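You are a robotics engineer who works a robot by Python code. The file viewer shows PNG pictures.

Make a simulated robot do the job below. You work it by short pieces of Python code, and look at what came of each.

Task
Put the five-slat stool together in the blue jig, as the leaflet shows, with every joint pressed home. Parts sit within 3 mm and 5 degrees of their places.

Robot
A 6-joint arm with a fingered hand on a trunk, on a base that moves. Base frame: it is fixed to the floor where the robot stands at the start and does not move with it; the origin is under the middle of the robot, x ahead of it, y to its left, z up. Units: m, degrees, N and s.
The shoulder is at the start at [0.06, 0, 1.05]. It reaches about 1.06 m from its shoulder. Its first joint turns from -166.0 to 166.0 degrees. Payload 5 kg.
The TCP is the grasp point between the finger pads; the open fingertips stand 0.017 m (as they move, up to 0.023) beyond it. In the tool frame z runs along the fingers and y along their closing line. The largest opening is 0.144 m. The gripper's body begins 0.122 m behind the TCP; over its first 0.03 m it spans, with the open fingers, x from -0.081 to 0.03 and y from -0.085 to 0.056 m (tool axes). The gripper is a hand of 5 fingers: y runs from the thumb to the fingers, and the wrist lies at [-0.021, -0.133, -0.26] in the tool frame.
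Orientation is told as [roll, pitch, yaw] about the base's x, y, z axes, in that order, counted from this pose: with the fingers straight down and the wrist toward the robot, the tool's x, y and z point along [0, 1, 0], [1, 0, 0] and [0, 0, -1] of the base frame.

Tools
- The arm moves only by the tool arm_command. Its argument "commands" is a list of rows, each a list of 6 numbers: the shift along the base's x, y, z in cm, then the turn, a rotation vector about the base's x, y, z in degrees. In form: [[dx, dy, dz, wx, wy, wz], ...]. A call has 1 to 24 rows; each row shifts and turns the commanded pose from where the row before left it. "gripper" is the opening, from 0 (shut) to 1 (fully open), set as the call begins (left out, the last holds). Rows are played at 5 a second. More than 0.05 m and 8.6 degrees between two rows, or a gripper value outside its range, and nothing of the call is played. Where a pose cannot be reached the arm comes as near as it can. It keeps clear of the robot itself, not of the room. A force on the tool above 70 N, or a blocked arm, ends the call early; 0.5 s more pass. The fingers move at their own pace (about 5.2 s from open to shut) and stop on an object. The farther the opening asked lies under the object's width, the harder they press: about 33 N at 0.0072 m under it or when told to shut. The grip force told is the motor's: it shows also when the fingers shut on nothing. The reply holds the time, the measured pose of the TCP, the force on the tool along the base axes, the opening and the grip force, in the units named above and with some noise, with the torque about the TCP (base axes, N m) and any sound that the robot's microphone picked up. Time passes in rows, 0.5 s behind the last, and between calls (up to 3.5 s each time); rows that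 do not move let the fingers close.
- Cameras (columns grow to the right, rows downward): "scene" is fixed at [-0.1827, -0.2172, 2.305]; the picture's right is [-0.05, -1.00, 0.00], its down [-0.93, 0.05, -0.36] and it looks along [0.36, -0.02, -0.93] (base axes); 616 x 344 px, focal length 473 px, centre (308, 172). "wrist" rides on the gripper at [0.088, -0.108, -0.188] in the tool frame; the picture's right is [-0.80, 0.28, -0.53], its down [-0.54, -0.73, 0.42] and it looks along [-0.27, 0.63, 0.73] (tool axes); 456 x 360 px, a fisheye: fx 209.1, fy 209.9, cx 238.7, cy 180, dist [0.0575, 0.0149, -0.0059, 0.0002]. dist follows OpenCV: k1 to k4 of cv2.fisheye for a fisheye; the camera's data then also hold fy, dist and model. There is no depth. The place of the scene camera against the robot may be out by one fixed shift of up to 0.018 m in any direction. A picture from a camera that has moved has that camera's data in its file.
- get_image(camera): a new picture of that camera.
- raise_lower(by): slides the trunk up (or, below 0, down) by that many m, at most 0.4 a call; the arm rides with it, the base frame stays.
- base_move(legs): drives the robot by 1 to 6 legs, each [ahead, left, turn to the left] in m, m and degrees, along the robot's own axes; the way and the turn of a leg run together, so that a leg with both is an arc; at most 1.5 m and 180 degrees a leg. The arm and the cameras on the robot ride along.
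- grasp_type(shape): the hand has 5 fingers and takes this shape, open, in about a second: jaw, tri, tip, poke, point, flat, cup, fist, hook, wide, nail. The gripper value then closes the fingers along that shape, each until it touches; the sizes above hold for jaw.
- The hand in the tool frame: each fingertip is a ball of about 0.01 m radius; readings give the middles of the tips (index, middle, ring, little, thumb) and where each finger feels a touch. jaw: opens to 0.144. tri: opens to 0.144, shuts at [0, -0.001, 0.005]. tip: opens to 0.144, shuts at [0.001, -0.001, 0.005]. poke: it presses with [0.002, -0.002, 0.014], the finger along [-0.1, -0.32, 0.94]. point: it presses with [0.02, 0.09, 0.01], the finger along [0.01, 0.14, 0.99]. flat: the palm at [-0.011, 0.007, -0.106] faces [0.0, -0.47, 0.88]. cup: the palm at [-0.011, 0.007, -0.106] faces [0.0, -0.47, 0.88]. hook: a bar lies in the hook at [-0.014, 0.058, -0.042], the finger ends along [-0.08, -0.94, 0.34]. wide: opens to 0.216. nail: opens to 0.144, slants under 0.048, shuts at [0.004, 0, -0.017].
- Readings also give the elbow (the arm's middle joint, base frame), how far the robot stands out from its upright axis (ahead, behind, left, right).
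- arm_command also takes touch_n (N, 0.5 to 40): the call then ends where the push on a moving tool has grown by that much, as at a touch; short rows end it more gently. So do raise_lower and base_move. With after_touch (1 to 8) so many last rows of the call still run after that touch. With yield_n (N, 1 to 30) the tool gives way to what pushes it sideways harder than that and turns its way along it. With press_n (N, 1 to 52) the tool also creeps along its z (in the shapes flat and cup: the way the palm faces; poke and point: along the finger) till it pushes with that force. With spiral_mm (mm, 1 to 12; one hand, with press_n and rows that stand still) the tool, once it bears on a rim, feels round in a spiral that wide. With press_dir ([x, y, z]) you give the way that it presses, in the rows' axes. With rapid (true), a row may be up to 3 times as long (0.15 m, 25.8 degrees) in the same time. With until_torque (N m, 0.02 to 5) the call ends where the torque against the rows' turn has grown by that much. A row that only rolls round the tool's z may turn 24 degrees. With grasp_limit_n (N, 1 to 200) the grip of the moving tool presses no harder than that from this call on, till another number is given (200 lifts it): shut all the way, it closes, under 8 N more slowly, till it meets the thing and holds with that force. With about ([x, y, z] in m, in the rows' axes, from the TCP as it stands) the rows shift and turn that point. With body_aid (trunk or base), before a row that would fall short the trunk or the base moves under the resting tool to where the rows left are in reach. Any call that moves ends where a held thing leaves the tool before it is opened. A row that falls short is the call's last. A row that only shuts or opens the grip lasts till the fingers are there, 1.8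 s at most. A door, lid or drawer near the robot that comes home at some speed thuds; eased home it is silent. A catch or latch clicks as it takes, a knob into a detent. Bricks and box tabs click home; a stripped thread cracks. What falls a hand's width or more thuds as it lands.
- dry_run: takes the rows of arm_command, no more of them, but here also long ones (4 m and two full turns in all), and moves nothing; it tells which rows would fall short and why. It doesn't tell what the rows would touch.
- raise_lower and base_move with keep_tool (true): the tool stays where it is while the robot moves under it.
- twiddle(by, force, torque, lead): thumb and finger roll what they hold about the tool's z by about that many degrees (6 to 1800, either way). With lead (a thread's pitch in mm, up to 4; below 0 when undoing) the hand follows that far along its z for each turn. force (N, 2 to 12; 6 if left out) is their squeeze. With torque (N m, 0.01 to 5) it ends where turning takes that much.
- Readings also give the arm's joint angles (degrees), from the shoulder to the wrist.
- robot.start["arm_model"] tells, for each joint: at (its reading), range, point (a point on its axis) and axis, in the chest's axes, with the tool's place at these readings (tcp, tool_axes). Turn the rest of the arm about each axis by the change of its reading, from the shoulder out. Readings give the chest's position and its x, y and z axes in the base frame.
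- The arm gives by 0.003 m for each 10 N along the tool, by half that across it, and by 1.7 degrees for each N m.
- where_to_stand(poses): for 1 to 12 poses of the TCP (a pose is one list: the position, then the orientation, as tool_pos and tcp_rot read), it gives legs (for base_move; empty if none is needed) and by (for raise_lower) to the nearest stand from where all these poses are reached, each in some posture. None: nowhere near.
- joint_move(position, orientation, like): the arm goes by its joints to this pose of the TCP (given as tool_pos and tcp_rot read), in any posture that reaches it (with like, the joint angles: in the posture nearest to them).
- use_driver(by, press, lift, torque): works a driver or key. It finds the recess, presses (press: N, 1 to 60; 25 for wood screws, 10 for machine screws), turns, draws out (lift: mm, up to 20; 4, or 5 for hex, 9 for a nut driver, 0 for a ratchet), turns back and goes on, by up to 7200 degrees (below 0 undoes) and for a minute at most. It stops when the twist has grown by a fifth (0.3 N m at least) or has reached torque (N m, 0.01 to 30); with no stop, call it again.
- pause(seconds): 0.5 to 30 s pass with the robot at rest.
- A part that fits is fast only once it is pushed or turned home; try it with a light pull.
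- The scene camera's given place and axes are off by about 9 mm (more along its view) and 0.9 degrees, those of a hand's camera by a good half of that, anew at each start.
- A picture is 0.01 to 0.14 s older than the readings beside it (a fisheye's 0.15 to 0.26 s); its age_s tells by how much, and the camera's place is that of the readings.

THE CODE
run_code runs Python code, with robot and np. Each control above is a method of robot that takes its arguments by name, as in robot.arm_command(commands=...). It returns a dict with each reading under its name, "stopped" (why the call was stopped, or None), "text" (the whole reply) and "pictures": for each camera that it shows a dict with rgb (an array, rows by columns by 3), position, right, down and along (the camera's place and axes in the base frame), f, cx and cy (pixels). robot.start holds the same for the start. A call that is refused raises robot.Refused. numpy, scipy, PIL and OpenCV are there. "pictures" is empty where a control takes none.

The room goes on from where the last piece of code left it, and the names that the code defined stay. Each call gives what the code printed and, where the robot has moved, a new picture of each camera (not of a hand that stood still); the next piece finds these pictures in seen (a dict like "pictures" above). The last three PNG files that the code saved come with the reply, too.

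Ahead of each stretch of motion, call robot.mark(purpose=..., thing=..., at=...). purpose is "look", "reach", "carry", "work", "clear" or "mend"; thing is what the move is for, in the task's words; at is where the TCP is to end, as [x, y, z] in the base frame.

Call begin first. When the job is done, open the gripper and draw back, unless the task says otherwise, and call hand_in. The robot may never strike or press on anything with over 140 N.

Request:
begin()

```text
The code runs in /workdir/runs/start0.
clock: 0.0
tool_pos: [-0.0543, -0.4511, 0.9241]
tcp_rot: [0.1, 0.0, 0.0]
contact_force: [0.3, 0.5, -0.4]
torque: [0.02, -0.01, -0.01]
opening: 0.1438
finger_force: 0.1
shape: jaw
fingertips: [[0.0086, 0.0805, 0.0045], [-0.0164, 0.0825, 0.0057], [-0.0394, 0.083, 0.0004], [-0.0607, 0.08, -0.0256], [0.0, -0.0828, 0.0027]]
joint angles: [117.5, 20.9, 0.0, 100.6, 4.1, 95.3, -158.5]
elbow: [-0.0186, -0.1438, 1.3653]
trunk travel left (down, up): [-0.459, 0.131]
robot x, y, heading: [-0.0035, 0.0005, 0.1]
stands out: [0.319, 0.319, 0.319, 0.541]
chest position: [-0.001, -0.0005, 1.05]
chest axes: [[1.0, 0.0, 0.001], [0.0, 1.0, 0.0009], [-0.001, -0.0009, 1.0]]
at 0 s; pictures: scene, wrist
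```

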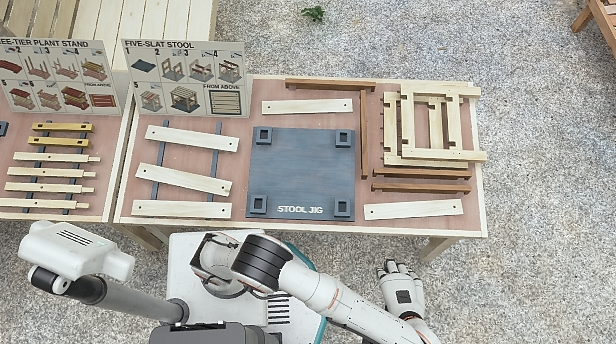

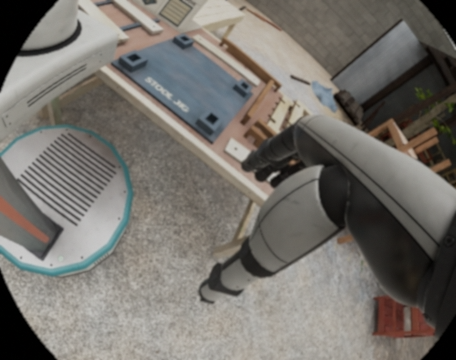

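```python
from PIL import Image
import cv2
print(robot.start.keys())
print(robot.start['text'])
print(robot.start['arm_model'])
p=robot.start['pictures']['scene']
print({k:v for k,v in p.items() if k!='rgb'})
print({k:v for k,v in robot.start['pictures']['wrist'].items() if k!='rgb'})
ims=[robot.get_image(camera='scene') for i in range(12)]
print(ims[0].keys(), ims[0]['text'])
S=np.mean([i['pictures']['scene']['rgb'].astype(float) for i in ims],0)
def crop(a,x0,y0,x1,y1,s,name):
    im=Image.fromarray(np.clip(a,0,255).astype(np.uint8)).crop((x0,y0,x1,y1))
    im=im.resize((int((x1-x0)*s),int((y1-y0)*s)),Image.BICUBIC); im.save(name)
crop(S,115,30,260,125,9,'a.png')
crop(S,340,65,500,235,7,'b.png')
crop(S,110,65,380,235,5,'c.png')
```

```text
dict_keys(['stopped', 'text', 'clock', 'tool_pos', 'tcp_rot', 'contact_force', 'torque', 'opening', 'finger_force', 'shape', 'fingertips', 'joint angles', 'elbow', 'trunk travel left (down, up)', 'robot x, y, heading', 'stands out', 'chest position', 'chest axes', 'pictures', 'arm_model'])
clock: 0.0
tool_pos: [-0.0543, -0.4511, 0.9241]
tcp_rot: [0.1, 0.0, 0.0]
contact_force: [0.3, 0.5, -0.4]
torque: [0.02, -0.01, -0.01]
opening: 0.1438
finger_force: 0.1
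shape: jaw
fingertips: [[0.0086, 0.0805, 0.0045], [-0.0164, 0.0825, 0.0057], [-0.0394, 0.083, 0.0004], [-0.0607, 0.08, -0.0256], [0.0, -0.0828, 0.0027]]
joint angles: [117.5, 20.9, 0.0, 100.6, 4.1, 95.3, -158.5]
elbow: [-0.0186, -0.1438, 1.3653]
trunk travel left (down, up): [-0.459, 0.131]
robot x, y, heading: [-0.0035, 0.0005, 0.1]
stands out: [0.319, 0.319, 0.319, 0.541]
chest position: [-0.001, -0.0005, 1.05]
chest axes: [[1.0, 0.0, 0.001], [0.0, 1.0, 0.0009], [-0.001, -0.0009, 1.0]]
{'at': [117.54, 20.91, 0.0, 100.61, 4.09, 95.31, -158.51], 'range': [[-164.0, 164.0], [-84.0, 118.0], [0.0, 0.0], [2.0, 147.0], [-164.0, 164.0], [-164.0, 164.0], [-172.0, 172.0]], 'point': [[0.0609, 0.0008, -0.1714], [0.061, 0.001, 0.0002], [0.0436, -0.0325, 0.0994], [-0.014, -0.1431, 0.3168], [-0.0752, -0.2605, 0.2817], [-0.1853, -0.4715, 0.1362], [-0.1432, -0.4716, 0.0802]], 'axis': [[-0.001, -0.0009, -1.0], [0.8867, -0.4623, -0.0004], [0.0, 0.0, 0.0], [0.8867, -0.4623, -0.0004], [-0.3946, -0.7563, -0.5218], [0.5536, -0.8062, -0.2086], [0.6008, -0.001, -0.7994]], 'slides': [False, False, False, False, False, False, False], 'tcp': [-0.0523, -0.4505, -0.1242], 'tool_axes': [[0.0005, 1.0, -0.0008], [1.0, -0.0005, -0.0013], [-0.0013, -0.0008, -1.0]]}
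{'position': array([-0.1827, -0.2172,  2.305 ]), 'right': array([-0.0522, -0.9986,  0.    ]), 'down': array([-0.9301,  0.0486, -0.3641]), 'along': array([ 0.3636, -0.019 , -0.9314]), 'f': 472.6, 'cx': 308.0, 'cy': 172.0, 'age_s': 0.044}
{'position': array([-0.1607, -0.365 ,  1.1135]), 'right': array([ 0.2832, -0.7964,  0.5343]), 'down': array([-0.7262, -0.542 , -0.4229]), 'along': array([ 0.6264, -0.2682, -0.7319]), 'f': 209.1, 'cx': 238.7, 'cy': 180.0, 'fy': 209.9, 'dist': array([ 0.0575,  0.0149, -0.0059,  0.0002]), 'model': 'fisheye', 'age_s': 0.181}
dict_keys(['stopped', 'text', 'taken', 'pictures']) taken
at 0 s; pictures: a.png, b.png, c.png
```

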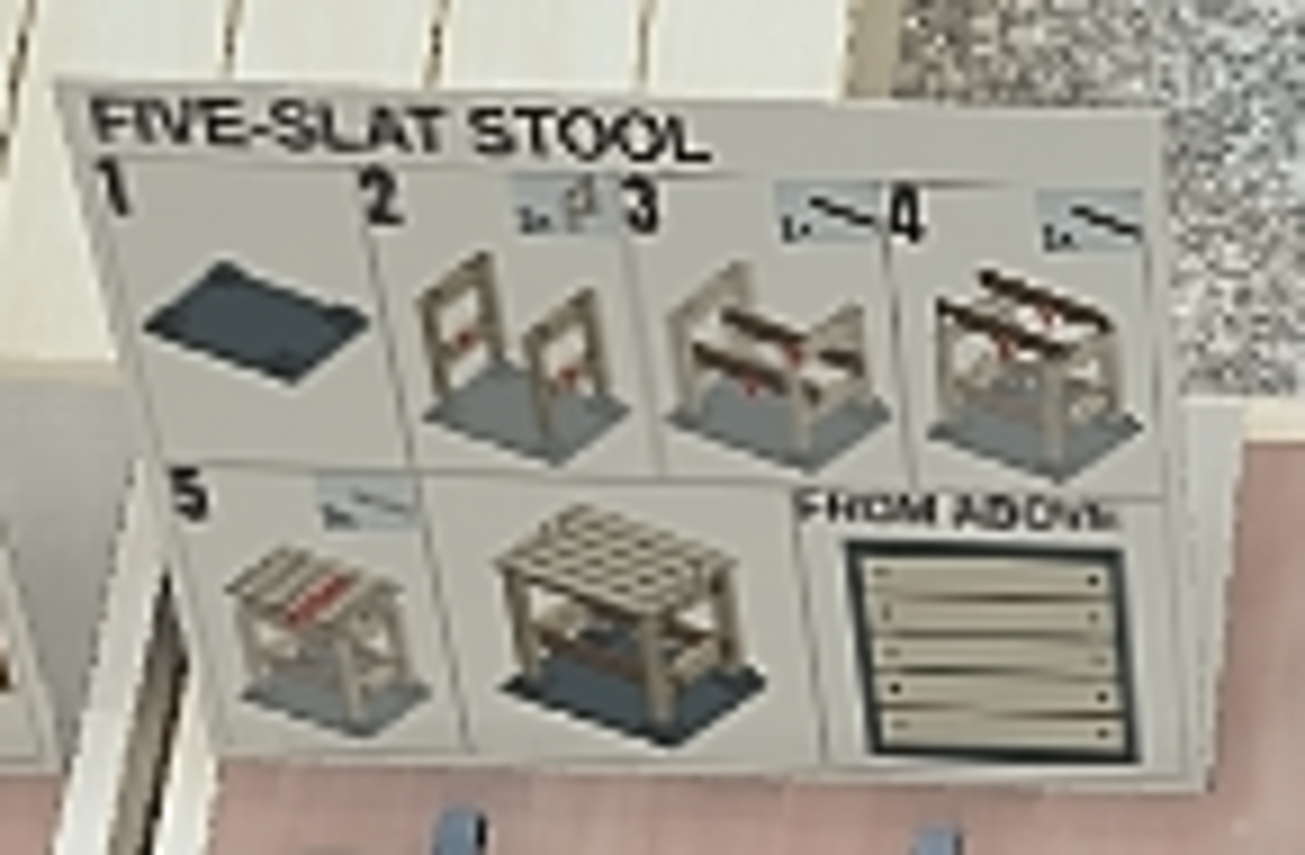

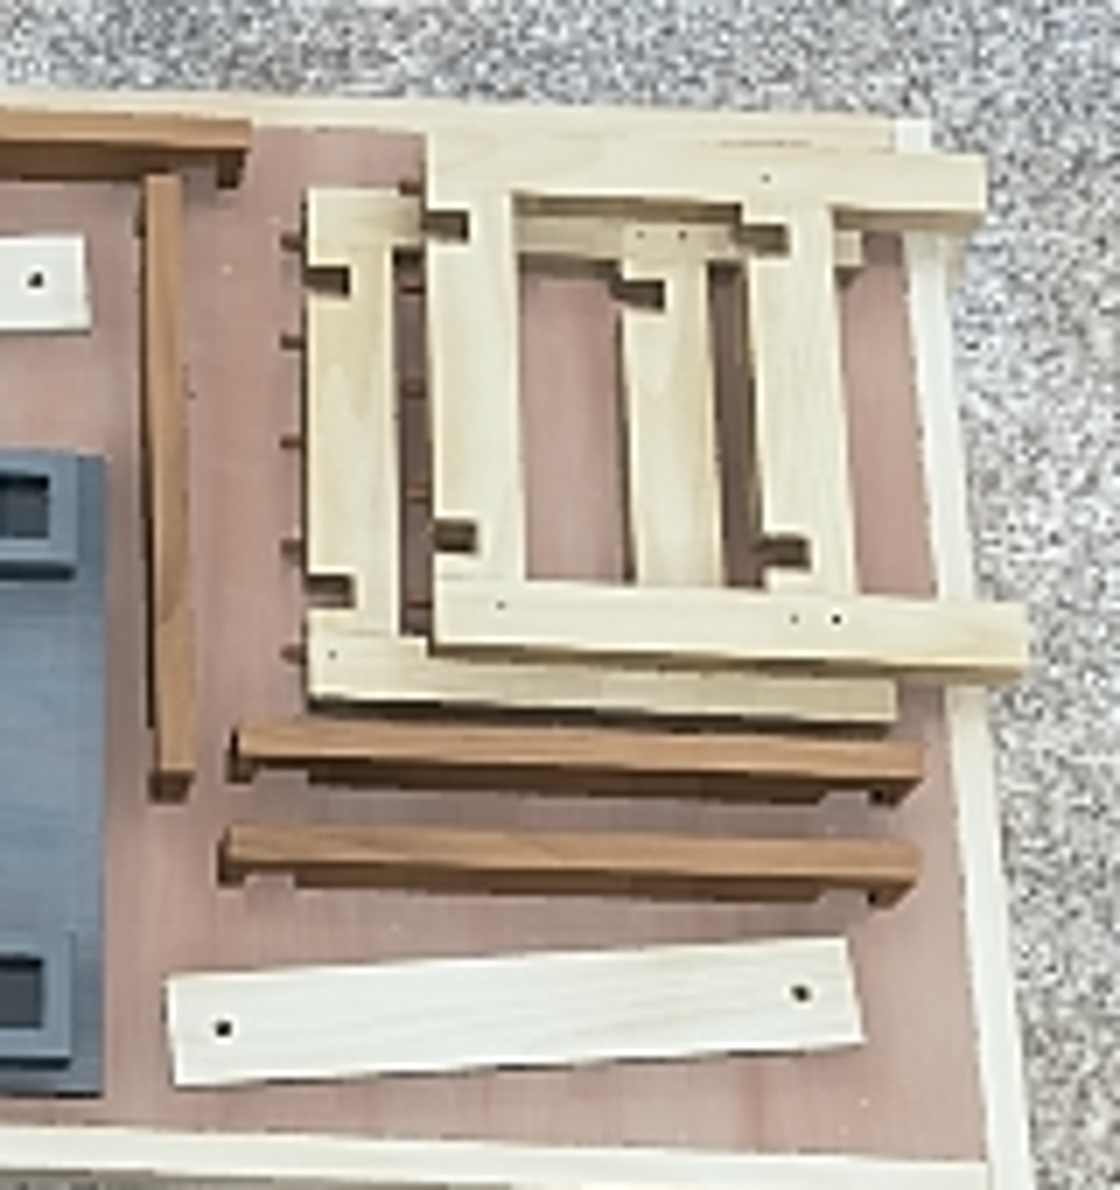

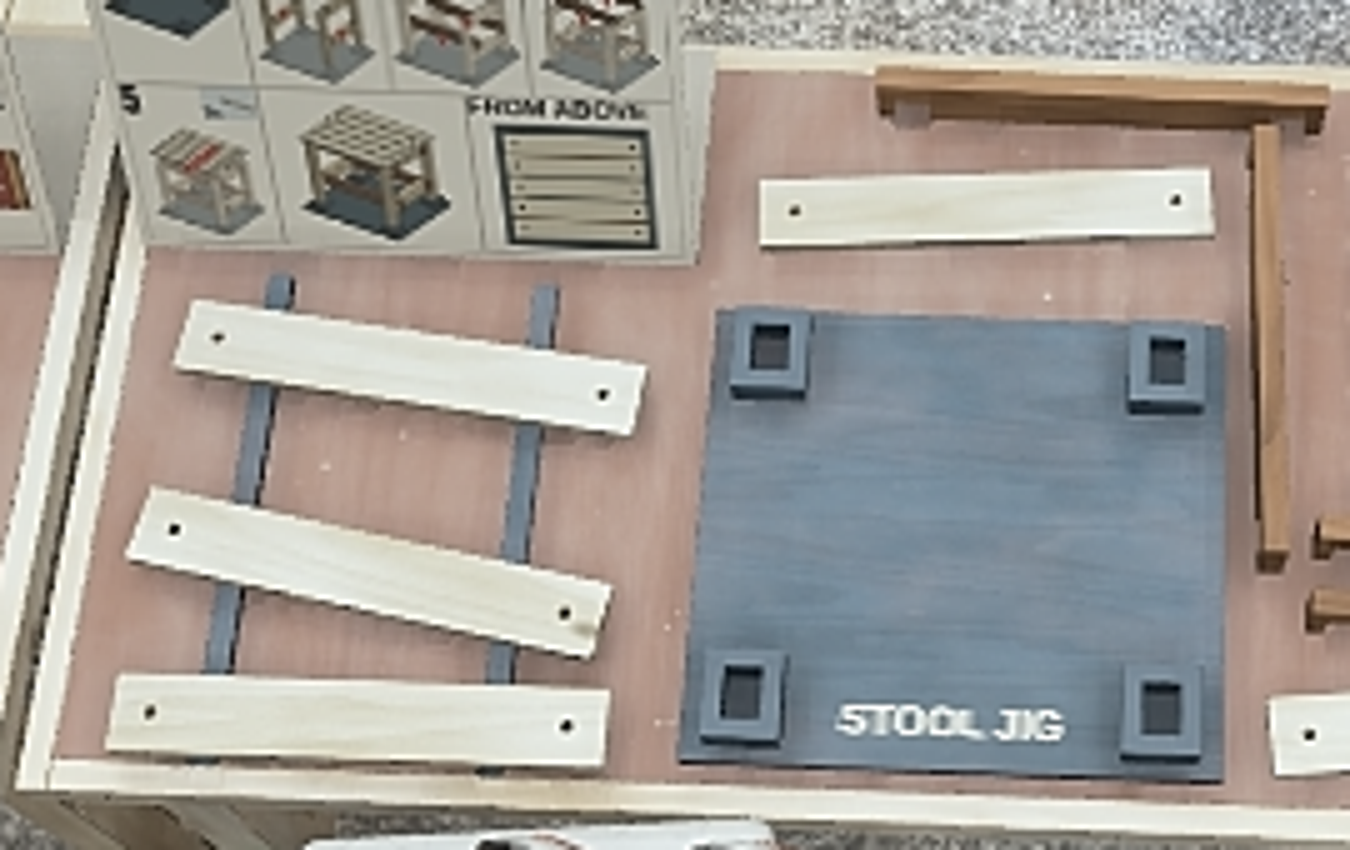

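```python
import time
print(np.std([i['pictures']['scene']['rgb'].astype(float) for i in ims],0).mean())
def grab(cam,n=8):
    L=[robot.get_image(camera=cam)['pictures'][cam] for i in range(n)]
    p=dict(L[-1]); p['rgb']=np.mean([l['rgb'].astype(float) for l in L],0)
    for k in ['position','right','down','along']:
        p[k]=np.mean([l[k] for l in L],0)
    return p
S0=grab('scene',30); W0=grab('wrist',20)
print(W0['position'],W0['along'])
crop(W0['rgb'],80,0,330,210,5,'a.png')
crop(S0['rgb'],0,0,616,344,2.5,'b.png')
crop(W0['rgb'],0,0,456,360,3,'c.png')
```

```text
0.7258518226330732
[-0.1607 -0.365   1.1135] [ 0.6264 -0.2682 -0.7319]
at 0 s; pictures: a.png, b.png, c.png
```

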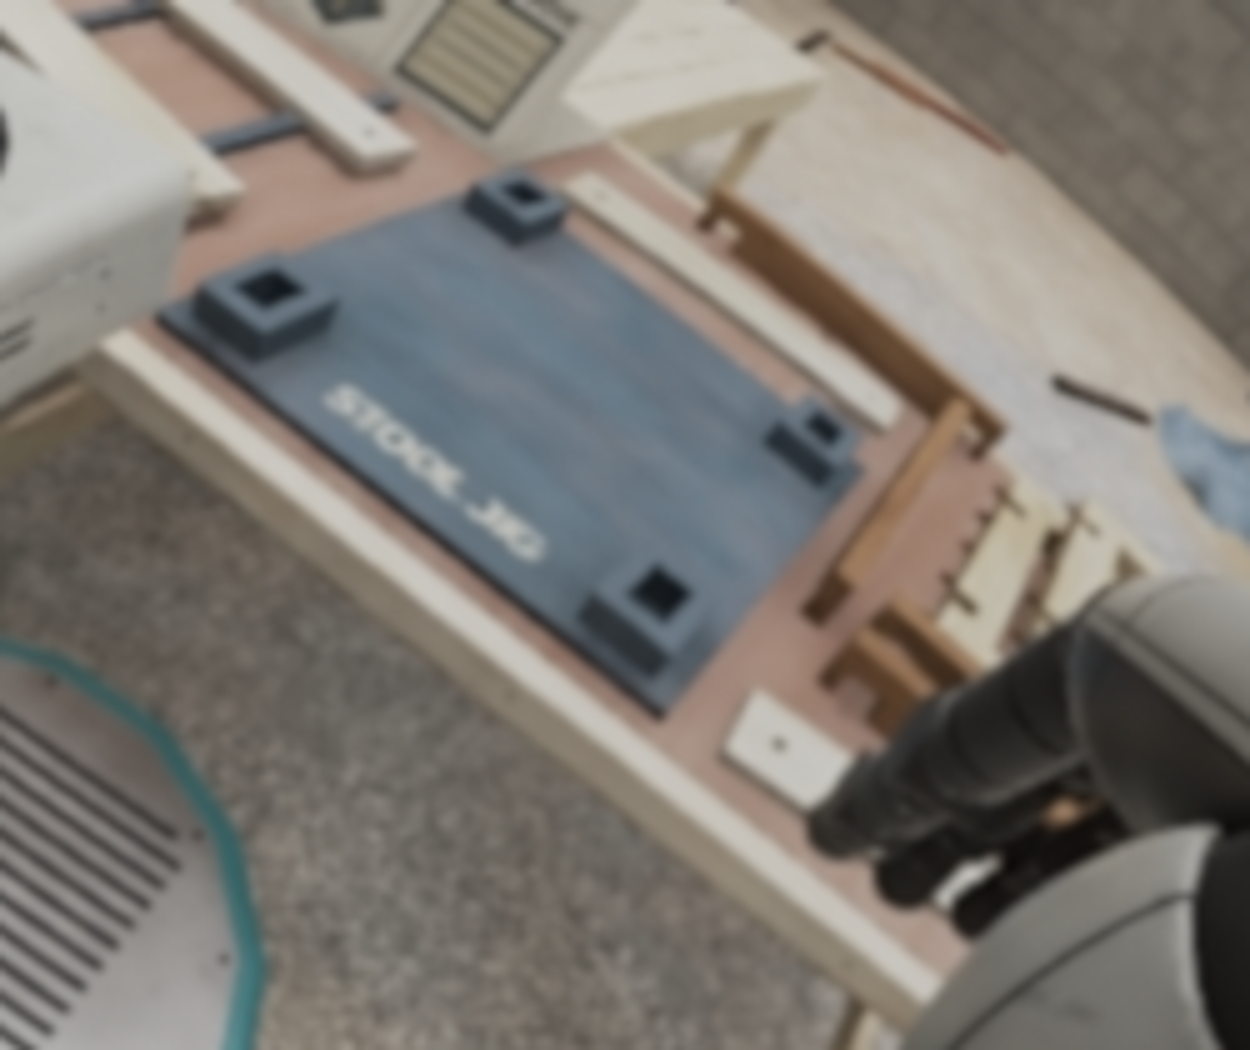

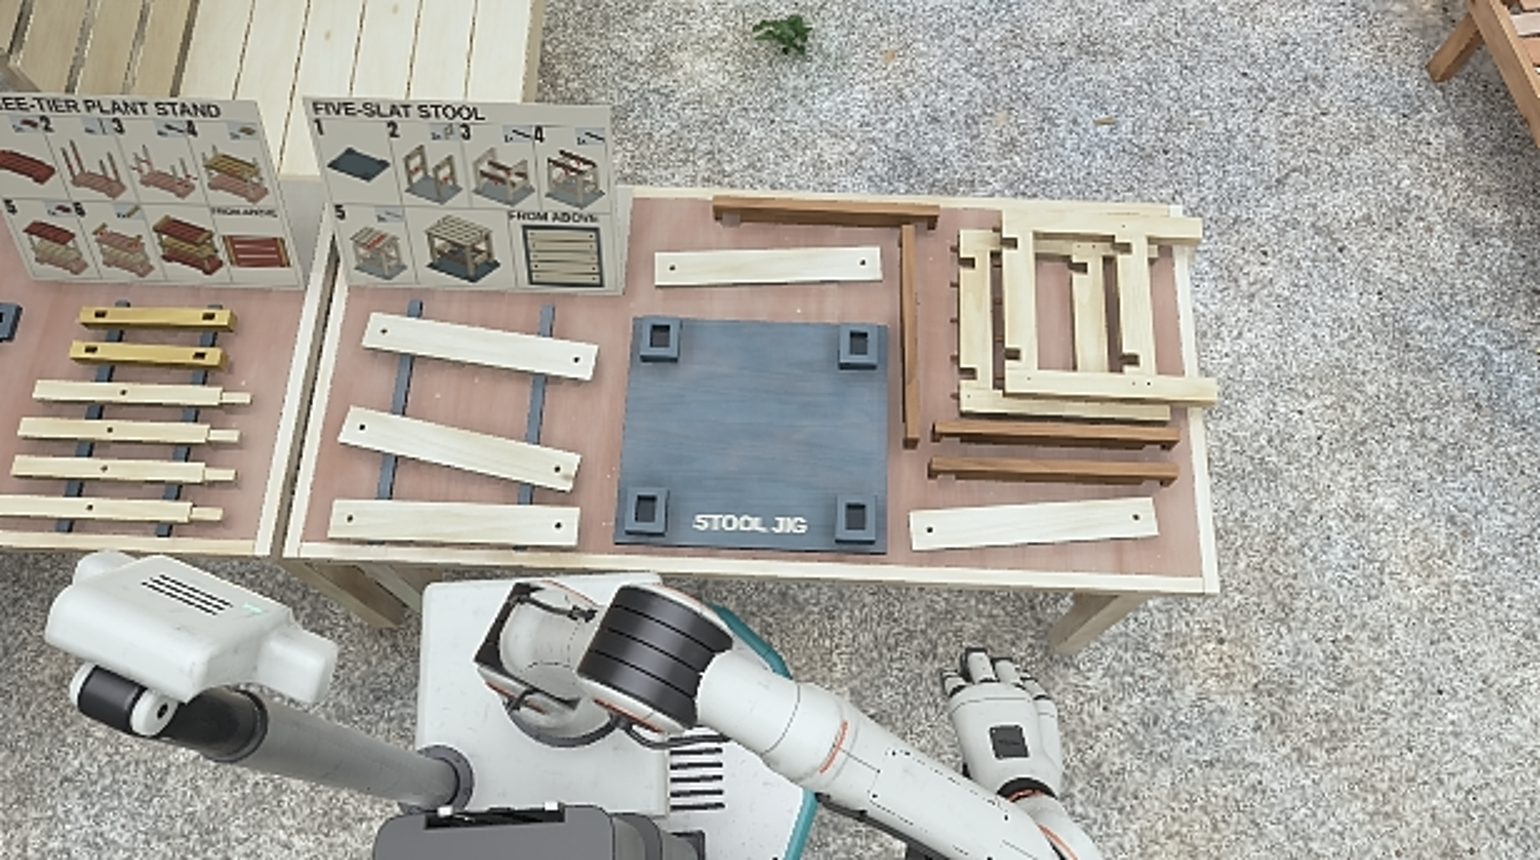

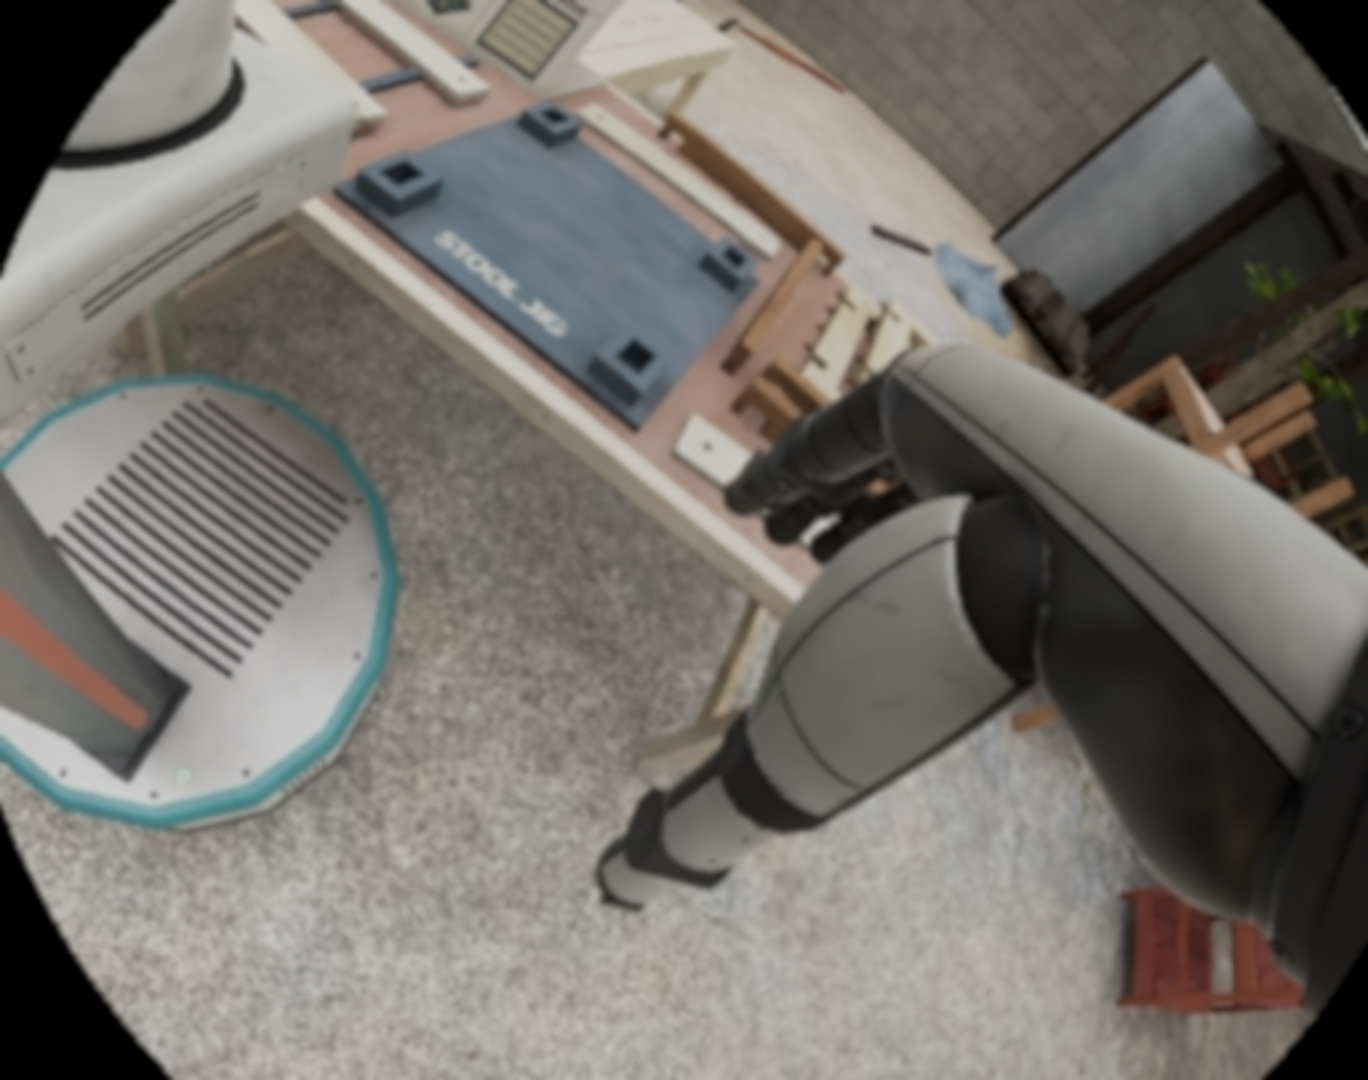

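```python
from scipy.spatial.transform import Rotation as Rot
from scipy.optimize import least_squares
np.set_printoptions(precision=4,suppress=True,linewidth=160)
def camR(p):
    M=np.array([p['right'],p['down'],p['along']]).T
    U,_,Vt=np.linalg.svd(M); return U@Vt
def proj(p,P):
    P=np.asarray(P,float); X=(P-p['position'])@camR(p)
    if p.get('model')=='fisheye':
        r=np.hypot(X[...,0],X[...,1]); th=np.arctan2(r,X[...,2]); k=p['dist']
        td=th*(1+k[0]*th**2+k[1]*th**4+k[2]*th**6+k[3]*th**8)
        s=td/np.maximum(r,1e-12)
        return np.stack([p['cx']+p['f']*X[...,0]*s,p['cy']+p['fy']*X[...,1]*s],-1)
    return np.stack([p['cx']+p['f']*X[...,0]/X[...,2],p['cy']+p['f']*X[...,1]/X[...,2]],-1)
def ray(p,uv):
    u,v=uv
    if p.get('model')=='fisheye':
        a=(u-p['cx'])/p['f']; b=(v-p['cy'])/p['fy']; td=np.hypot(a,b); th=td; k=p['dist']
        for i in range(30):
            f=th*(1+k[0]*th**2+k[1]*th**4+k[2]*th**6+k[3]*th**8)-td
            th-=f/(1+3*k[0]*th**2+5*k[1]*th**4+7*k[2]*th**6+9*k[3]*th**8)
        d=np.array([np.sin(th)*a/td,np.sin(th)*b/td,np.cos(th)])
    else:
        d=np.array([(u-p['cx'])/p['f'],(v-p['cy'])/p['f'],1]); d/=np.linalg.norm(d)
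    return camR(p)@d
def onz(p,uv,z):
    d=ray(p,uv); return p['position']+d*(z-p['position'][2])/d[2]
def tri(obs):
    A=np.zeros((3,3));b=np.zeros(3)
    for p,uv in obs:
        d=ray(p,uv);M=np.eye(3)-np.outer(d,d);A+=M;b+=M@p['position']
    X=np.linalg.solve(A,b)
    return X,[proj(p,X)-uv for p,uv in obs]
c=lambda X,Y:(110+X/5,65+Y/5)
b=lambda X,Y:(340+X/7,65+Y/7)
a=lambda X,Y:(80+X/5,Y/5)
pts0={'NL':(c(742,686),a(268,288)),'FL':(c(770,344),a(521,192)),'FR':(c(1168,358),a(823,428)),'NR':(c(1162,704),a(660,592)),
 'holeE':(b(223,1028),a(780,744)),'holeA':(c(602,394),a(371,132)),'holeD':(c(795,210),a(603,197))}
for k,(s,w) in pts0.items():
    print(k,*tri([(S0,s),(W0,w)]))
```

```text
NL [ 0.327  -0.0692  0.7302] [array([-0.3839,  0.3069]), array([0.5787, 0.0597])]
FL [ 0.5893 -0.0949  0.7351] [array([-0.0968,  0.0484]), array([0.1005, 0.0302])]
FR [ 0.5638 -0.3887  0.7333] [array([ 0.3619, -0.0458]), array([-0.3077, -0.1812])]
NR [ 0.3003 -0.3637  0.7287] [array([ 0.3561, -0.0663]), array([-0.4015, -0.1987])]
holeE [ 0.2788 -0.4686  0.7075] [array([0.7484, 0.0326]), array([-0.7301, -0.5314])]
holeA [0.5614 0.0288 0.7237] [array([ 0.2562, -0.1721]), array([-0.2926, -0.0581])]
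holeD [ 0.7148 -0.1165  0.7111] [array([ 0.4782, -0.1982]), array([-0.4319, -0.1578])]
at 0 s; pictures: none, as the robot has not moved
```

```python
def rect(p,z,x0,x1,y0,y1,res,name,grid=0.05):
    xs=np.arange(x1,x0,-res); ys=np.arange(y1,y0,-res)
    X,Y=np.meshgrid(xs,ys,indexing='ij')
    uv=proj(p,np.stack([X,Y,np.full_like(X,z)],-1)).astype(np.float32)-0.5
    im=cv2.remap(np.clip(p['rgb'],0,255).astype(np.float32),uv[...,0],uv[...,1],cv2.INTER_CUBIC)
    im=np.clip(im,0,255).astype(np.uint8).copy()
    if grid:
        for x in np.arange(np.ceil(x0/grid)*grid,x1,grid):
            r=int(round((x1-x)/res)); cv2.line(im,(0,r),(12,r),(255,0,0),1); cv2.putText(im,'%.2f'%x,(14,r+4),0,0.4,(255,0,0),1)
            for y in np.arange(np.ceil(y0/grid)*grid,y1,grid):
                cc=int(round((y1-y)/res)); cv2.circle(im,(cc,r),1,(255,0,0),-1)
        for y in np.arange(np.ceil(y0/grid)*grid,y1,grid):
            cc=int(round((y1-y)/res)); cv2.line(im,(cc,0),(cc,12),(255,0,0),1); cv2.putText(im,'%.2f'%y,(cc-18,24),0,0.4,(255,0,0),1)
    Image.fromarray(im).save(name); return im
rect(S0,0.752,0.2,0.8,-0.98,-0.38,0.0005,'a.png');
crop(S0['rgb'],375,75,495,175,11,'b.png')
for n,q,z in [('top frame TL',b(427,135),.752),('TR',b(985,155),.752),('TR2',b(987,212),.752),('BL',b(433,645),.752),('BR',b(1030,665),.752),('BR2',b(1027,603),.752),
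  ('low TL',b(307,188),.726),('low BL',b(309,690),.726),('low BR',b(895,707),.726),('low TR',b(862,250),.726)]:
    print(n,onz(S0,q,z))
```

```text
top frame TL [ 0.7629 -0.6209  0.752 ]
TR [ 0.7346 -0.9214  0.752 ]
TR2 [ 0.6994 -0.9159  0.752 ]
BL [ 0.463  -0.5867  0.752 ]
BR [ 0.4361 -0.8888  0.752 ]
BR2 [ 0.4704 -0.8938  0.752 ]
low TL [ 0.7487 -0.5577  0.726 ]
low BL [ 0.452  -0.5258  0.726 ]
low BR [ 0.4268 -0.8262  0.726 ]
low TR [ 0.6942 -0.8553  0.726 ]
at 0 s; pictures: a.png, b.png
```

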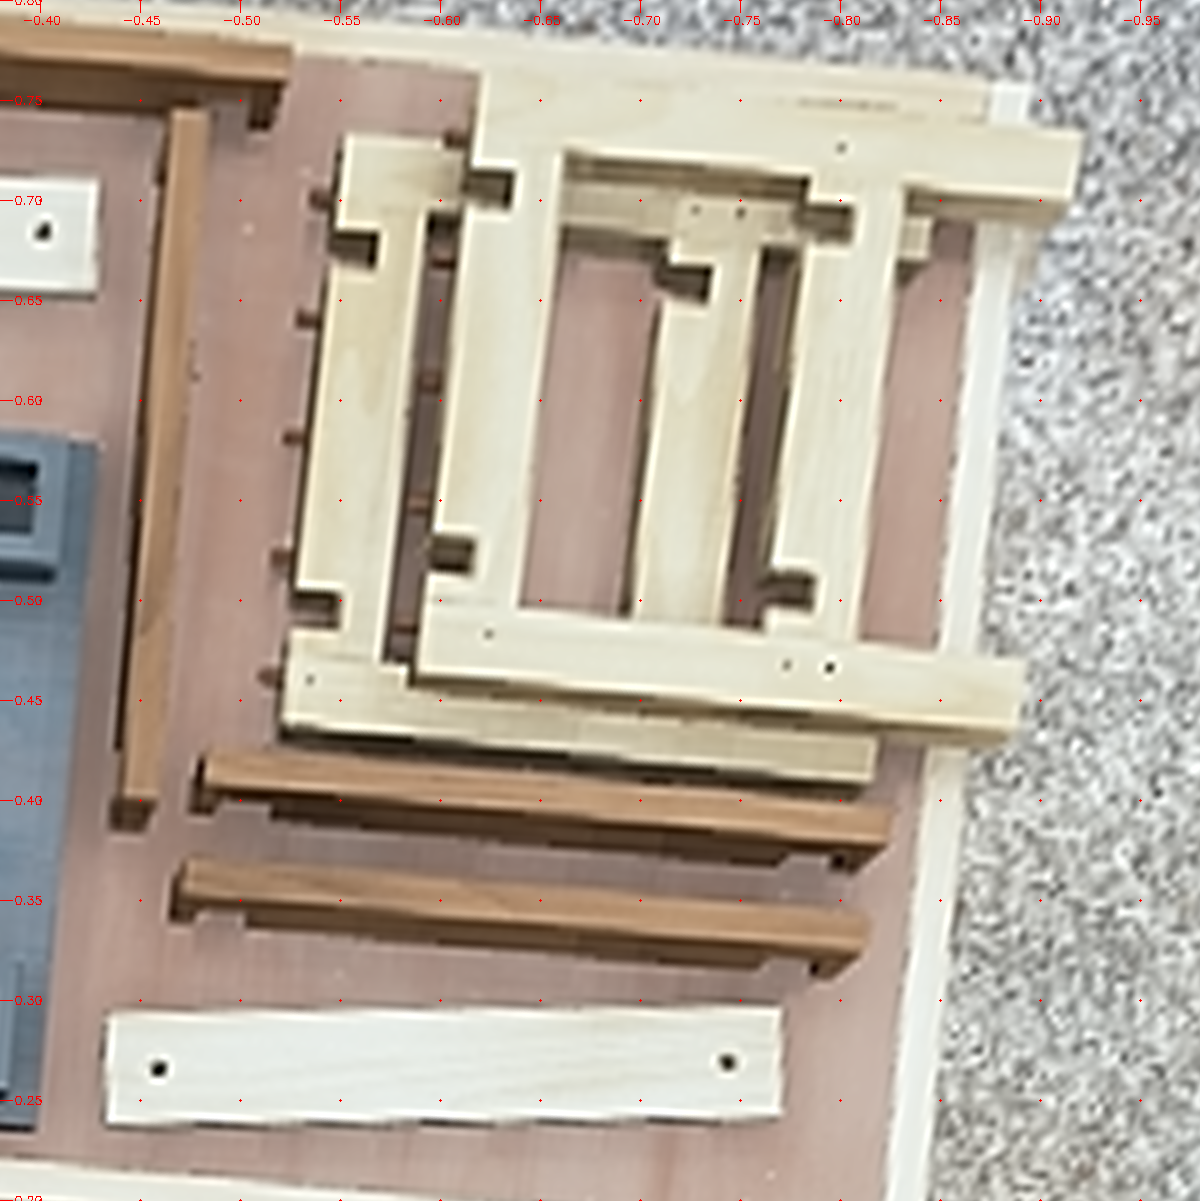

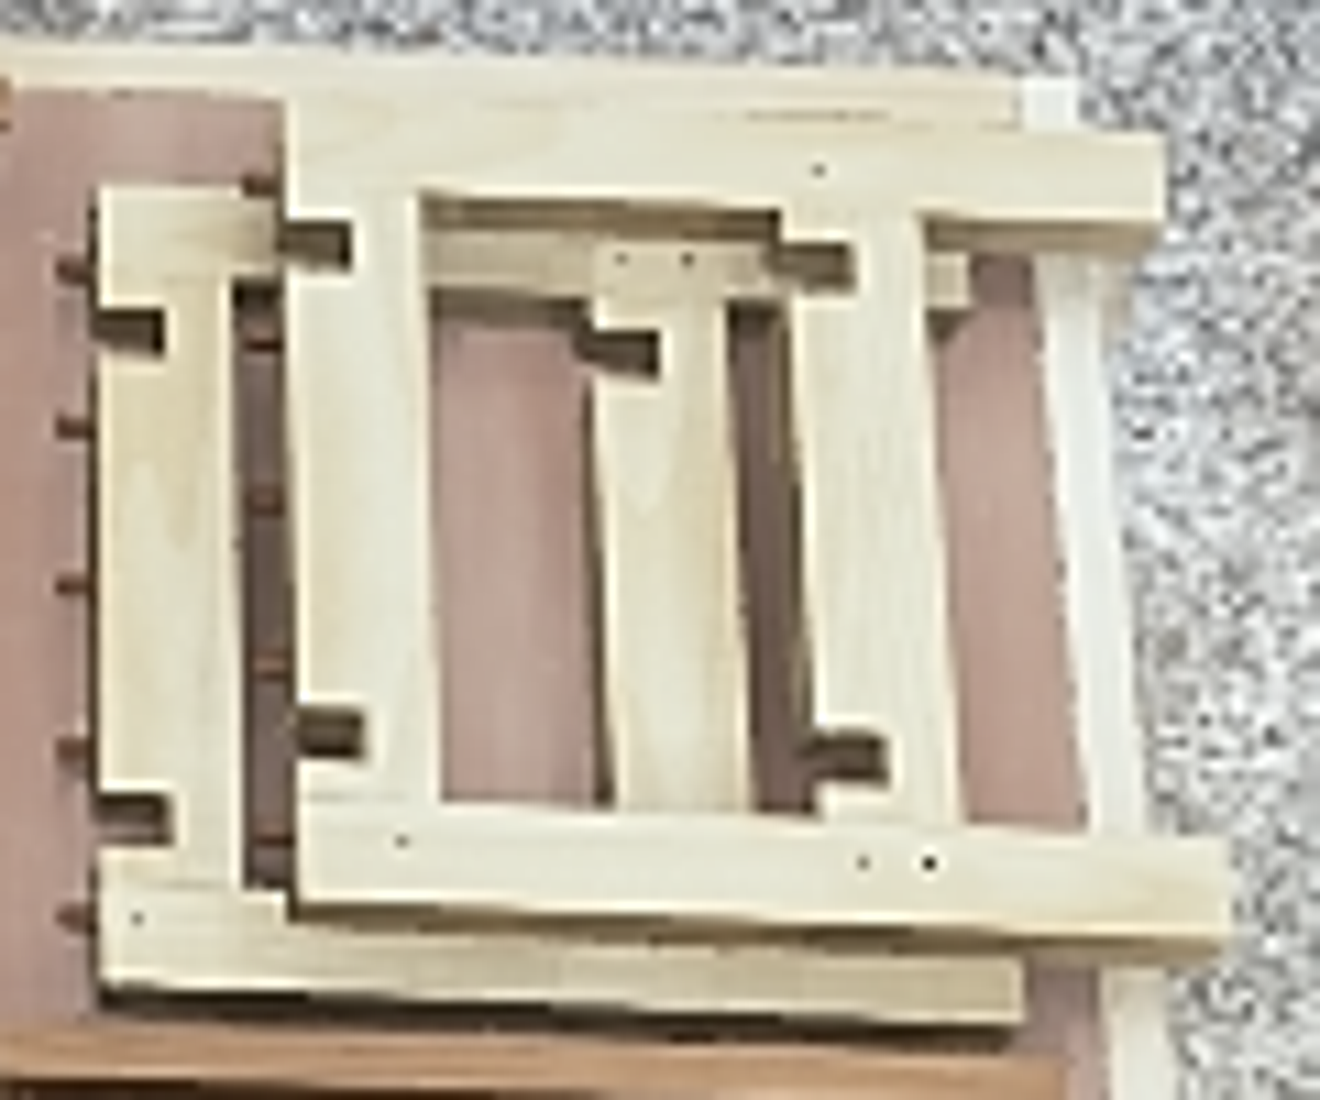

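```python
AM=robot.start['arm_model']
q0=np.array(AM['at']); JP=np.array(AM['point']); JA=np.array(AM['axis']); JR=np.array(AM['range'])
T0=np.array(AM['tcp']); TR0=np.array(AM['tool_axes']).T
RZ=np.array([[0,1,0],[1,0,0],[0,0,-1.]]).T
def rpy2R(r): return Rot.from_euler('xyz',r,degrees=True).as_matrix()@RZ
def R2rpy(R): return Rot.from_matrix(R@RZ.T).as_euler('xyz',degrees=True)
def rv(v): return Rot.from_rotvec(np.radians(v)).as_matrix()
def rvec(R): return np.degrees(Rot.from_matrix(R).as_rotvec())
def rod(a,t):
    K=np.array([[0,-a[2],a[1]],[a[2],0,-a[0]],[-a[1],a[0],0]]); return np.eye(3)+np.sin(t)*K+(1-np.cos(t))*K@K
JAn=np.array([x/np.linalg.norm(x) if np.linalg.norm(x)>0 else x for x in JA])
IDX=[0,1,3,4,5,6]
def fk(q,full=False):
    R=np.eye(3);t=np.zeros(3);P=[];A=[]
    for i in range(7):
        P.append(R@JP[i]+t);A.append(R@JAn[i])
        if i==2: continue
        Ri=rod(JAn[i],np.radians(q[i]-q0[i])); t=t+R@(JP[i]-Ri@JP[i]); R=R@Ri
    if full: return R@T0+t,R@TR0,np.array(P),np.array(A)
    return R@T0+t,R@TR0
def ik(p,R,q,it=60):
    q=np.array(q,float)
    for k in range(it):
        pp,RR,P,A=fk(q,True)
        e=np.r_[p-pp,0.3*Rot.from_matrix(R@RR.T).as_rotvec()]
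        if np.linalg.norm(e)<1e-5: break
        J=np.array([np.r_[np.cross(A[i],pp-P[i]),0.3*A[i]] for i in IDX]).T
        d=np.degrees(np.linalg.solve(J.T@J+1e-5*np.eye(6),J.T@e)); m=np.abs(d).max()
        if m>15:d*=15/m
        q[IDX]+=d; q=np.clip(q,JR[:,0],JR[:,1])
    return q,np.linalg.norm(e)
print(fk([0,0,0,0,0,0,0],True))
YAW=-5.4
JC=np.array([0.445,-0.229,0.70]); RJ=rv([0,0,YAW])
def J(x,y,z): return JC+RJ@np.array([x,y,z])
Rd=rpy2R([0,0,YAW]); Rf=rpy2R([0,0,YAW-90]); Ru=rv(RJ@np.array([90,0,0]))@Rf
keys={'f1':((0.595,-0.797,0.75),Rf),'f1up':((0.595,-0.797,0.9),Rf),'f1p':(J(0,.1475,.118),Ru),'f2':((0.585,-0.735,0.72),Rf),'f2p':(J(0,-.1475,.118),Ru),
'r1':((0.35,-0.645,0.73),Rd),'r3':((0.575,-0.465,0.73),rpy2R([0,0,-95])),'r4':((0.785,-0.35,0.73),Rd),
'lowN':(J(-.09,0,.125),Rd),'lowF':(J(.09,0,.125),Rd),'mid':(J(0,0,.39),rpy2R([0,0,-60])),'upN':(J(-.09,0,.37),Rd),'upF':(J(.09,0,.37),Rd),
'sE':((0.278,-0.615,0.715),rpy2R([0,0,0])),'sD':((0.71,-0.26,0.715),rpy2R([0,0,0])),'sA':((0.59,0.175,0.73),rpy2R([0,0,-11])),'sC':((0.32,0.2,0.73),Rd),
'topN':(J(-.12,0,.37),Rd),'topN0':(J(-.12,0,.32),Rd),'topF':(J(.12,0,.33),Rd),'pNL':(J(-.12,.13,.36),Rd),'pNR':(J(-.12,-.13,.36),Rd)}
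def test(bx,by,bz,hd=0,verbose=True):
    Rb=rv([0,0,hd]);out={}
    for k,(p,R) in keys.items():
        pl=Rb.T@(np.array(p)-[bx,by,bz]);Rl=Rb.T@R
        w=pl+Rl@np.array([-0.021,-0.133,-0.26])
        a1=-np.degrees(np.arctan2(w[1],w[0]-0.06))
        best=None
        for q5,q6,q7 in [(0,95,-158),(0,60,-60),(0,60,0),(0,60,90)]:
            q,e=ik(pl,Rl,[a1,20,0,100,q5,q6,q7])
            if best is None or e<best[1]-1e-4: best=(q,e)
            if e<1e-4:break
        out[k]=best
        if verbose: print(k,best[0].round(0),round(best[1],4))
    return out
o=test(-0.1,-0.35,1.05)
```

```text
(array([0.1123, 0.0231, 1.0521]), array([[-0.    , -0.798 ,  0.6027],
       [ 1.    ,  0.0005,  0.0007],
       [-0.0009,  0.6027,  0.798 ]]), array([[ 0.0609,  0.0008, -0.1714],
       [ 0.0611,  0.0009,  0.0002],
       [ 0.0612,  0.001 ,  0.1063],
       [ 0.1006,  0.0012,  0.3538],
       [ 0.0616,  0.0013,  0.4851],
       [ 0.0619,  0.0015,  0.7641],
       [ 0.0619,  0.0016,  0.8341]]), array([[-0.001 , -0.0009, -1.    ],
       [-0.0001,  1.    , -0.0008],
       [ 0.    ,  0.    ,  0.    ],
       [-0.0001,  1.    , -0.0008],
       [ 0.0011,  0.0008,  1.    ],
       [ 0.0004,  0.8663,  0.4995],
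       [ 0.0011,  0.0008,  1.    ]]))
f1 [ 27.  61.   0.  60. -61.  62.  78.] 0.0
f1up [ 27.  50.   0.  57. -60.  75.  63.] 0.0
f1p [ -1.  37.   0. 118.  61.  63.  14.] 0.0
f2 [ 22.  58.   0.  71. -64.  59.  89.] 0.0
f2p [ 34.  42.   0. 107.  24.  84.   4.] 0.0
r1 [  50.   27.    0.  129.   91.   29. -145.] 0.0
r3 [ -2.  48.   0.  87. -63.  69. 107.] 0.0
r4 [  1.  61.   0.  63. -14.  22.   6.] 0.0
lowN [-25.  -2.   0. 147.  97. -20. -62.] 0.0198
lowF [-13.  19.   0. 120. -69.  14.  77.] 0.0
mid [-29.   2.   0. 101. -66.  95.  69.] 0.0
upN [-25. -27.   0. 129. -39.  54.  28.] 0.0
upF [-13.   1.   0. 105. -29.  47.  16.] 0.0
sE [  57.   25.    0.  138.   89.   36. -160.] 0.0
sD [ -6.  52.   0.  83. -28.  10.  27.] 0.0
sA [-47.  68.   0.  50. -58.  57.  68.] 0.0
sC [-67.  46.   0.  92. -69.  52. 101.] 0.0
topN [-28. -31.   0. 133. -41.  58.  30.] 0.0
topN0 [-28. -30.   0. 139. -42.  50.  37.] 0.0
topF [-12.   7.   0. 104. -29.  41.  19.] 0.0
pNL [-46. -15.   0. 122. -53.  63.  51.] 0.0
pNR [  2. -39.   0. 139. -16.  51.  -8.] 0.0
at 0 s; pictures: none, as the robot has not moved
```

```python
def margin(o):
    m=1e9;w=None
    for k,(q,e) in o.items():
        mm=min(147-q[3],(q[3]-25)/1.5,(q[5]-5)/2,164-abs(q[4]),172-abs(q[6]),(150-q[5]))-e*2000
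        if mm<m:m=mm;w=k
    return m,w
t=time.time();res=[]
for bx in [-0.2,-0.15,-0.1]:
  for by in [-0.2,-0.3,-0.4]:
    for bz in [0.8,0.88,0.96]:
        res.append((*margin(test(bx,by,bz,0,False)),bx,by,bz))
res.sort(reverse=True);print(time.time()-t)
for r in res[:10]:print(r)
o=test(*res[0][2:])
```

```text
11.156397581100464
(np.float64(0.5471255334439822), 'sE', -0.1, -0.4, 0.96)
(np.float64(-2.481169758258882), 'lowN', -0.1, -0.3, 0.96)
(np.float64(-11.718700327333977), 'sA', -0.1, -0.4, 0.88)
(np.float64(-31.337503318435303), 'f1up', -0.1, -0.3, 0.88)
(np.float64(-48.17137030700018), 'sA', -0.1, -0.4, 0.8)
(np.float64(-51.03993084105962), 'f1up', -0.15, -0.3, 0.96)
(np.float64(-69.47397807000866), 'sA', -0.15, -0.4, 0.96)
(np.float64(-69.81707272668656), 'sA', -0.15, -0.4, 0.88)
(np.float64(-73.0347389733538), 'f1up', -0.1, -0.3, 0.8)
(np.float64(-85.38428583333574), 'f1up', -0.1, -0.2, 0.96)
f1 [ 23.  49.   0.  67. -61.  69.  75.] 0.0
f1up [ 23.  42.   0.  58. -62.  85.  58.] 0.0
f1p [ -8.  25.   0. 119.  59.  63.  28.] 0.0
f2 [ 18.  47.   0.  77. -63.  66.  85.] 0.0
f2p [ 29.  28.   0. 114.  24.  88.  10.] 0.0
r1 [  45.    9.    0.  136.   72.   27. -118.] 0.0
r3 [ -6.  40.   0.  87. -62.  80.  99.] 0.0
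r4 [ -3.  53.   0.  64. -20.  31.   9.] 0.0
lowN [-33. -12.   0. 141. -58.  34.  69.] 0.0
lowF [-19.  12.   0. 115. -45.  28.  49.] 0.0
mid [-35.   6.   0.  84. -74. 114.  56.] 0.0
upN [-33. -23.   0. 114. -45.  71.  26.] 0.0
upF [-19.   2.   0.  91. -35.  63.  14.] 0.0
sE [  52.    4.    0.  146.   72.   34. -134.] 0.0
sD [-11.  44.   0.  83. -26.  21.  24.] 0.0
sA [-50.  73.   0.  27. -57.  76.  51.] 0.0
sC [-69.  43.   0.  81. -63.  64.  85.] 0.0
topN [-37. -27.   0. 117. -48.  74.  28.] 0.0
topN0 [-37. -27.   0. 124. -47.  67.  34.] 0.0
topF [-18.   7.   0.  91. -34.  57.  16.] 0.0
pNL [-51. -10.   0. 105. -56.  79.  43.] 0.0
pNR [-11. -38.   0. 125. -30.  67.   1.] 0.0
at 0 s; pictures: none, as the robot has not moved
```

```python
allkeys=dict(keys)
keys={k:v for k,v in allkeys.items() if k[0] in 'frlmu'}
res=[]
for bx in [-0.15,-0.12,-0.09]:
  for by in [-0.4,-0.45,-0.5]:
    for bz in [0.88,0.93,0.98]:
        res.append((*margin(test(bx,by,bz,0,False)),bx,by,bz))
res.sort(reverse=True)
for r in res[:8]:print(r)
o=test(*res[0][2:])
keys={k:v for k,v in allkeys.items() if k[0] in 'stp'}
res=[]
for bx in [-0.18,-0.15,-0.12]:
  for by in [-0.1,-0.2,-0.25]:
    for bz in [0.88,0.93,0.98]:
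        res.append((*margin(test(bx,by,bz,0,False)),bx,by,bz))
res.sort(reverse=True)
for r in res[:8]:print(r)
o=test(*res[0][2:])
import inspect
print([m for m in dir(robot) if not m.startswith('_')])
```

```text
(np.float64(11.399595181477189), 'lowN', -0.09, -0.4, 0.88)
(np.float64(10.900417590582807), 'lowN', -0.12, -0.4, 0.93)
(np.float64(10.44384167132052), 'r1', -0.12, -0.45, 0.88)
(np.float64(9.12219496535993), 'r1', -0.15, -0.4, 0.98)
(np.float64(8.398224010842101), 'r1', -0.12, -0.45, 0.93)
(np.float64(7.892819092498579), 'r1', -0.15, -0.45, 0.93)
(np.float64(7.766435434456209), 'lowN', -0.12, -0.4, 0.98)
(np.float64(7.5400798563507445), 'r1', -0.12, -0.45, 0.98)
f1 [ 23.  43.   0.  67. -61.  75.  67.] 0.0
f1up [ 23.  40.   0.  50. -64.  95.  47.] 0.0
f1p [ -8.  15.   0. 120.  51.  66.  38.] 0.0
f2 [ 18.  39.   0.  78. -62.  72.  77.] 0.0
f2p [ 29.  19.   0. 115.  19.  96.  14.] 0.0
r1 [ 46.  -3.   0. 135.  45.  34. -93.] 0.0
r3 [ -7.  32.   0.  87. -63.  87.  92.] 0.0
r4 [ -3.  46.   0.  64. -20.  39.   5.] 0.0
lowN [-34. -20.   0. 136. -49.  47.  50.] 0.0
lowF [-20.   5.   0. 111. -38.  38.  35.] 0.0
mid [-35.   7.   0.  71. -84. 129.  41.] 0.0
upN [-34. -22.   0. 102. -48.  84.  17.] 0.0
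upF [-20.   3.   0.  79. -38.  77.   6.] 0.0
(np.float64(17.502871543506313), 'sD', -0.15, -0.1, 0.88)
(np.float64(17.460156104040355), 'sD', -0.18, -0.2, 0.88)
(np.float64(16.878082551299368), 'sD', -0.18, -0.25, 0.88)
(np.float64(16.813244987955816), 'sD', -0.18, -0.1, 0.88)
(np.float64(15.573672236375561), 'sC', -0.18, -0.1, 0.93)
(np.float64(15.431406414368114), 'sD', -0.12, -0.1, 0.88)
(np.float64(14.975957760995753), 'sD', -0.15, -0.2, 0.88)
(np.float64(14.760589777666217), 'sD', -0.15, -0.1, 0.93)
sE [  67.   32.    0.   91.   29.   60. -110.] 0.0
sD [ 15.  49.   0.  62.   6.  40. -36.] 0.0
sA [-27.  34.   0.  84. -49.  43.  53.] 0.0
sC [-47.   4.   0. 127. -64.  42.  81.] 0.0
topN [ 25. -21.   0. 102.  -9.  76. -42.] 0.0
topN0 [ 25. -23.   0. 110.  -5.  68. -41.] 0.0
topF [ 16.  16.   0.  68. -12.  70. -32.] 0.0
pNL [ -0. -24.   0. 105. -24.  73. -14.] 0.0
pNR [ 44. -12.   0.  95.   1.  80. -65.] 0.0
['Refused', 'start']
at 0 s; pictures: none, as the robot has not moved
```

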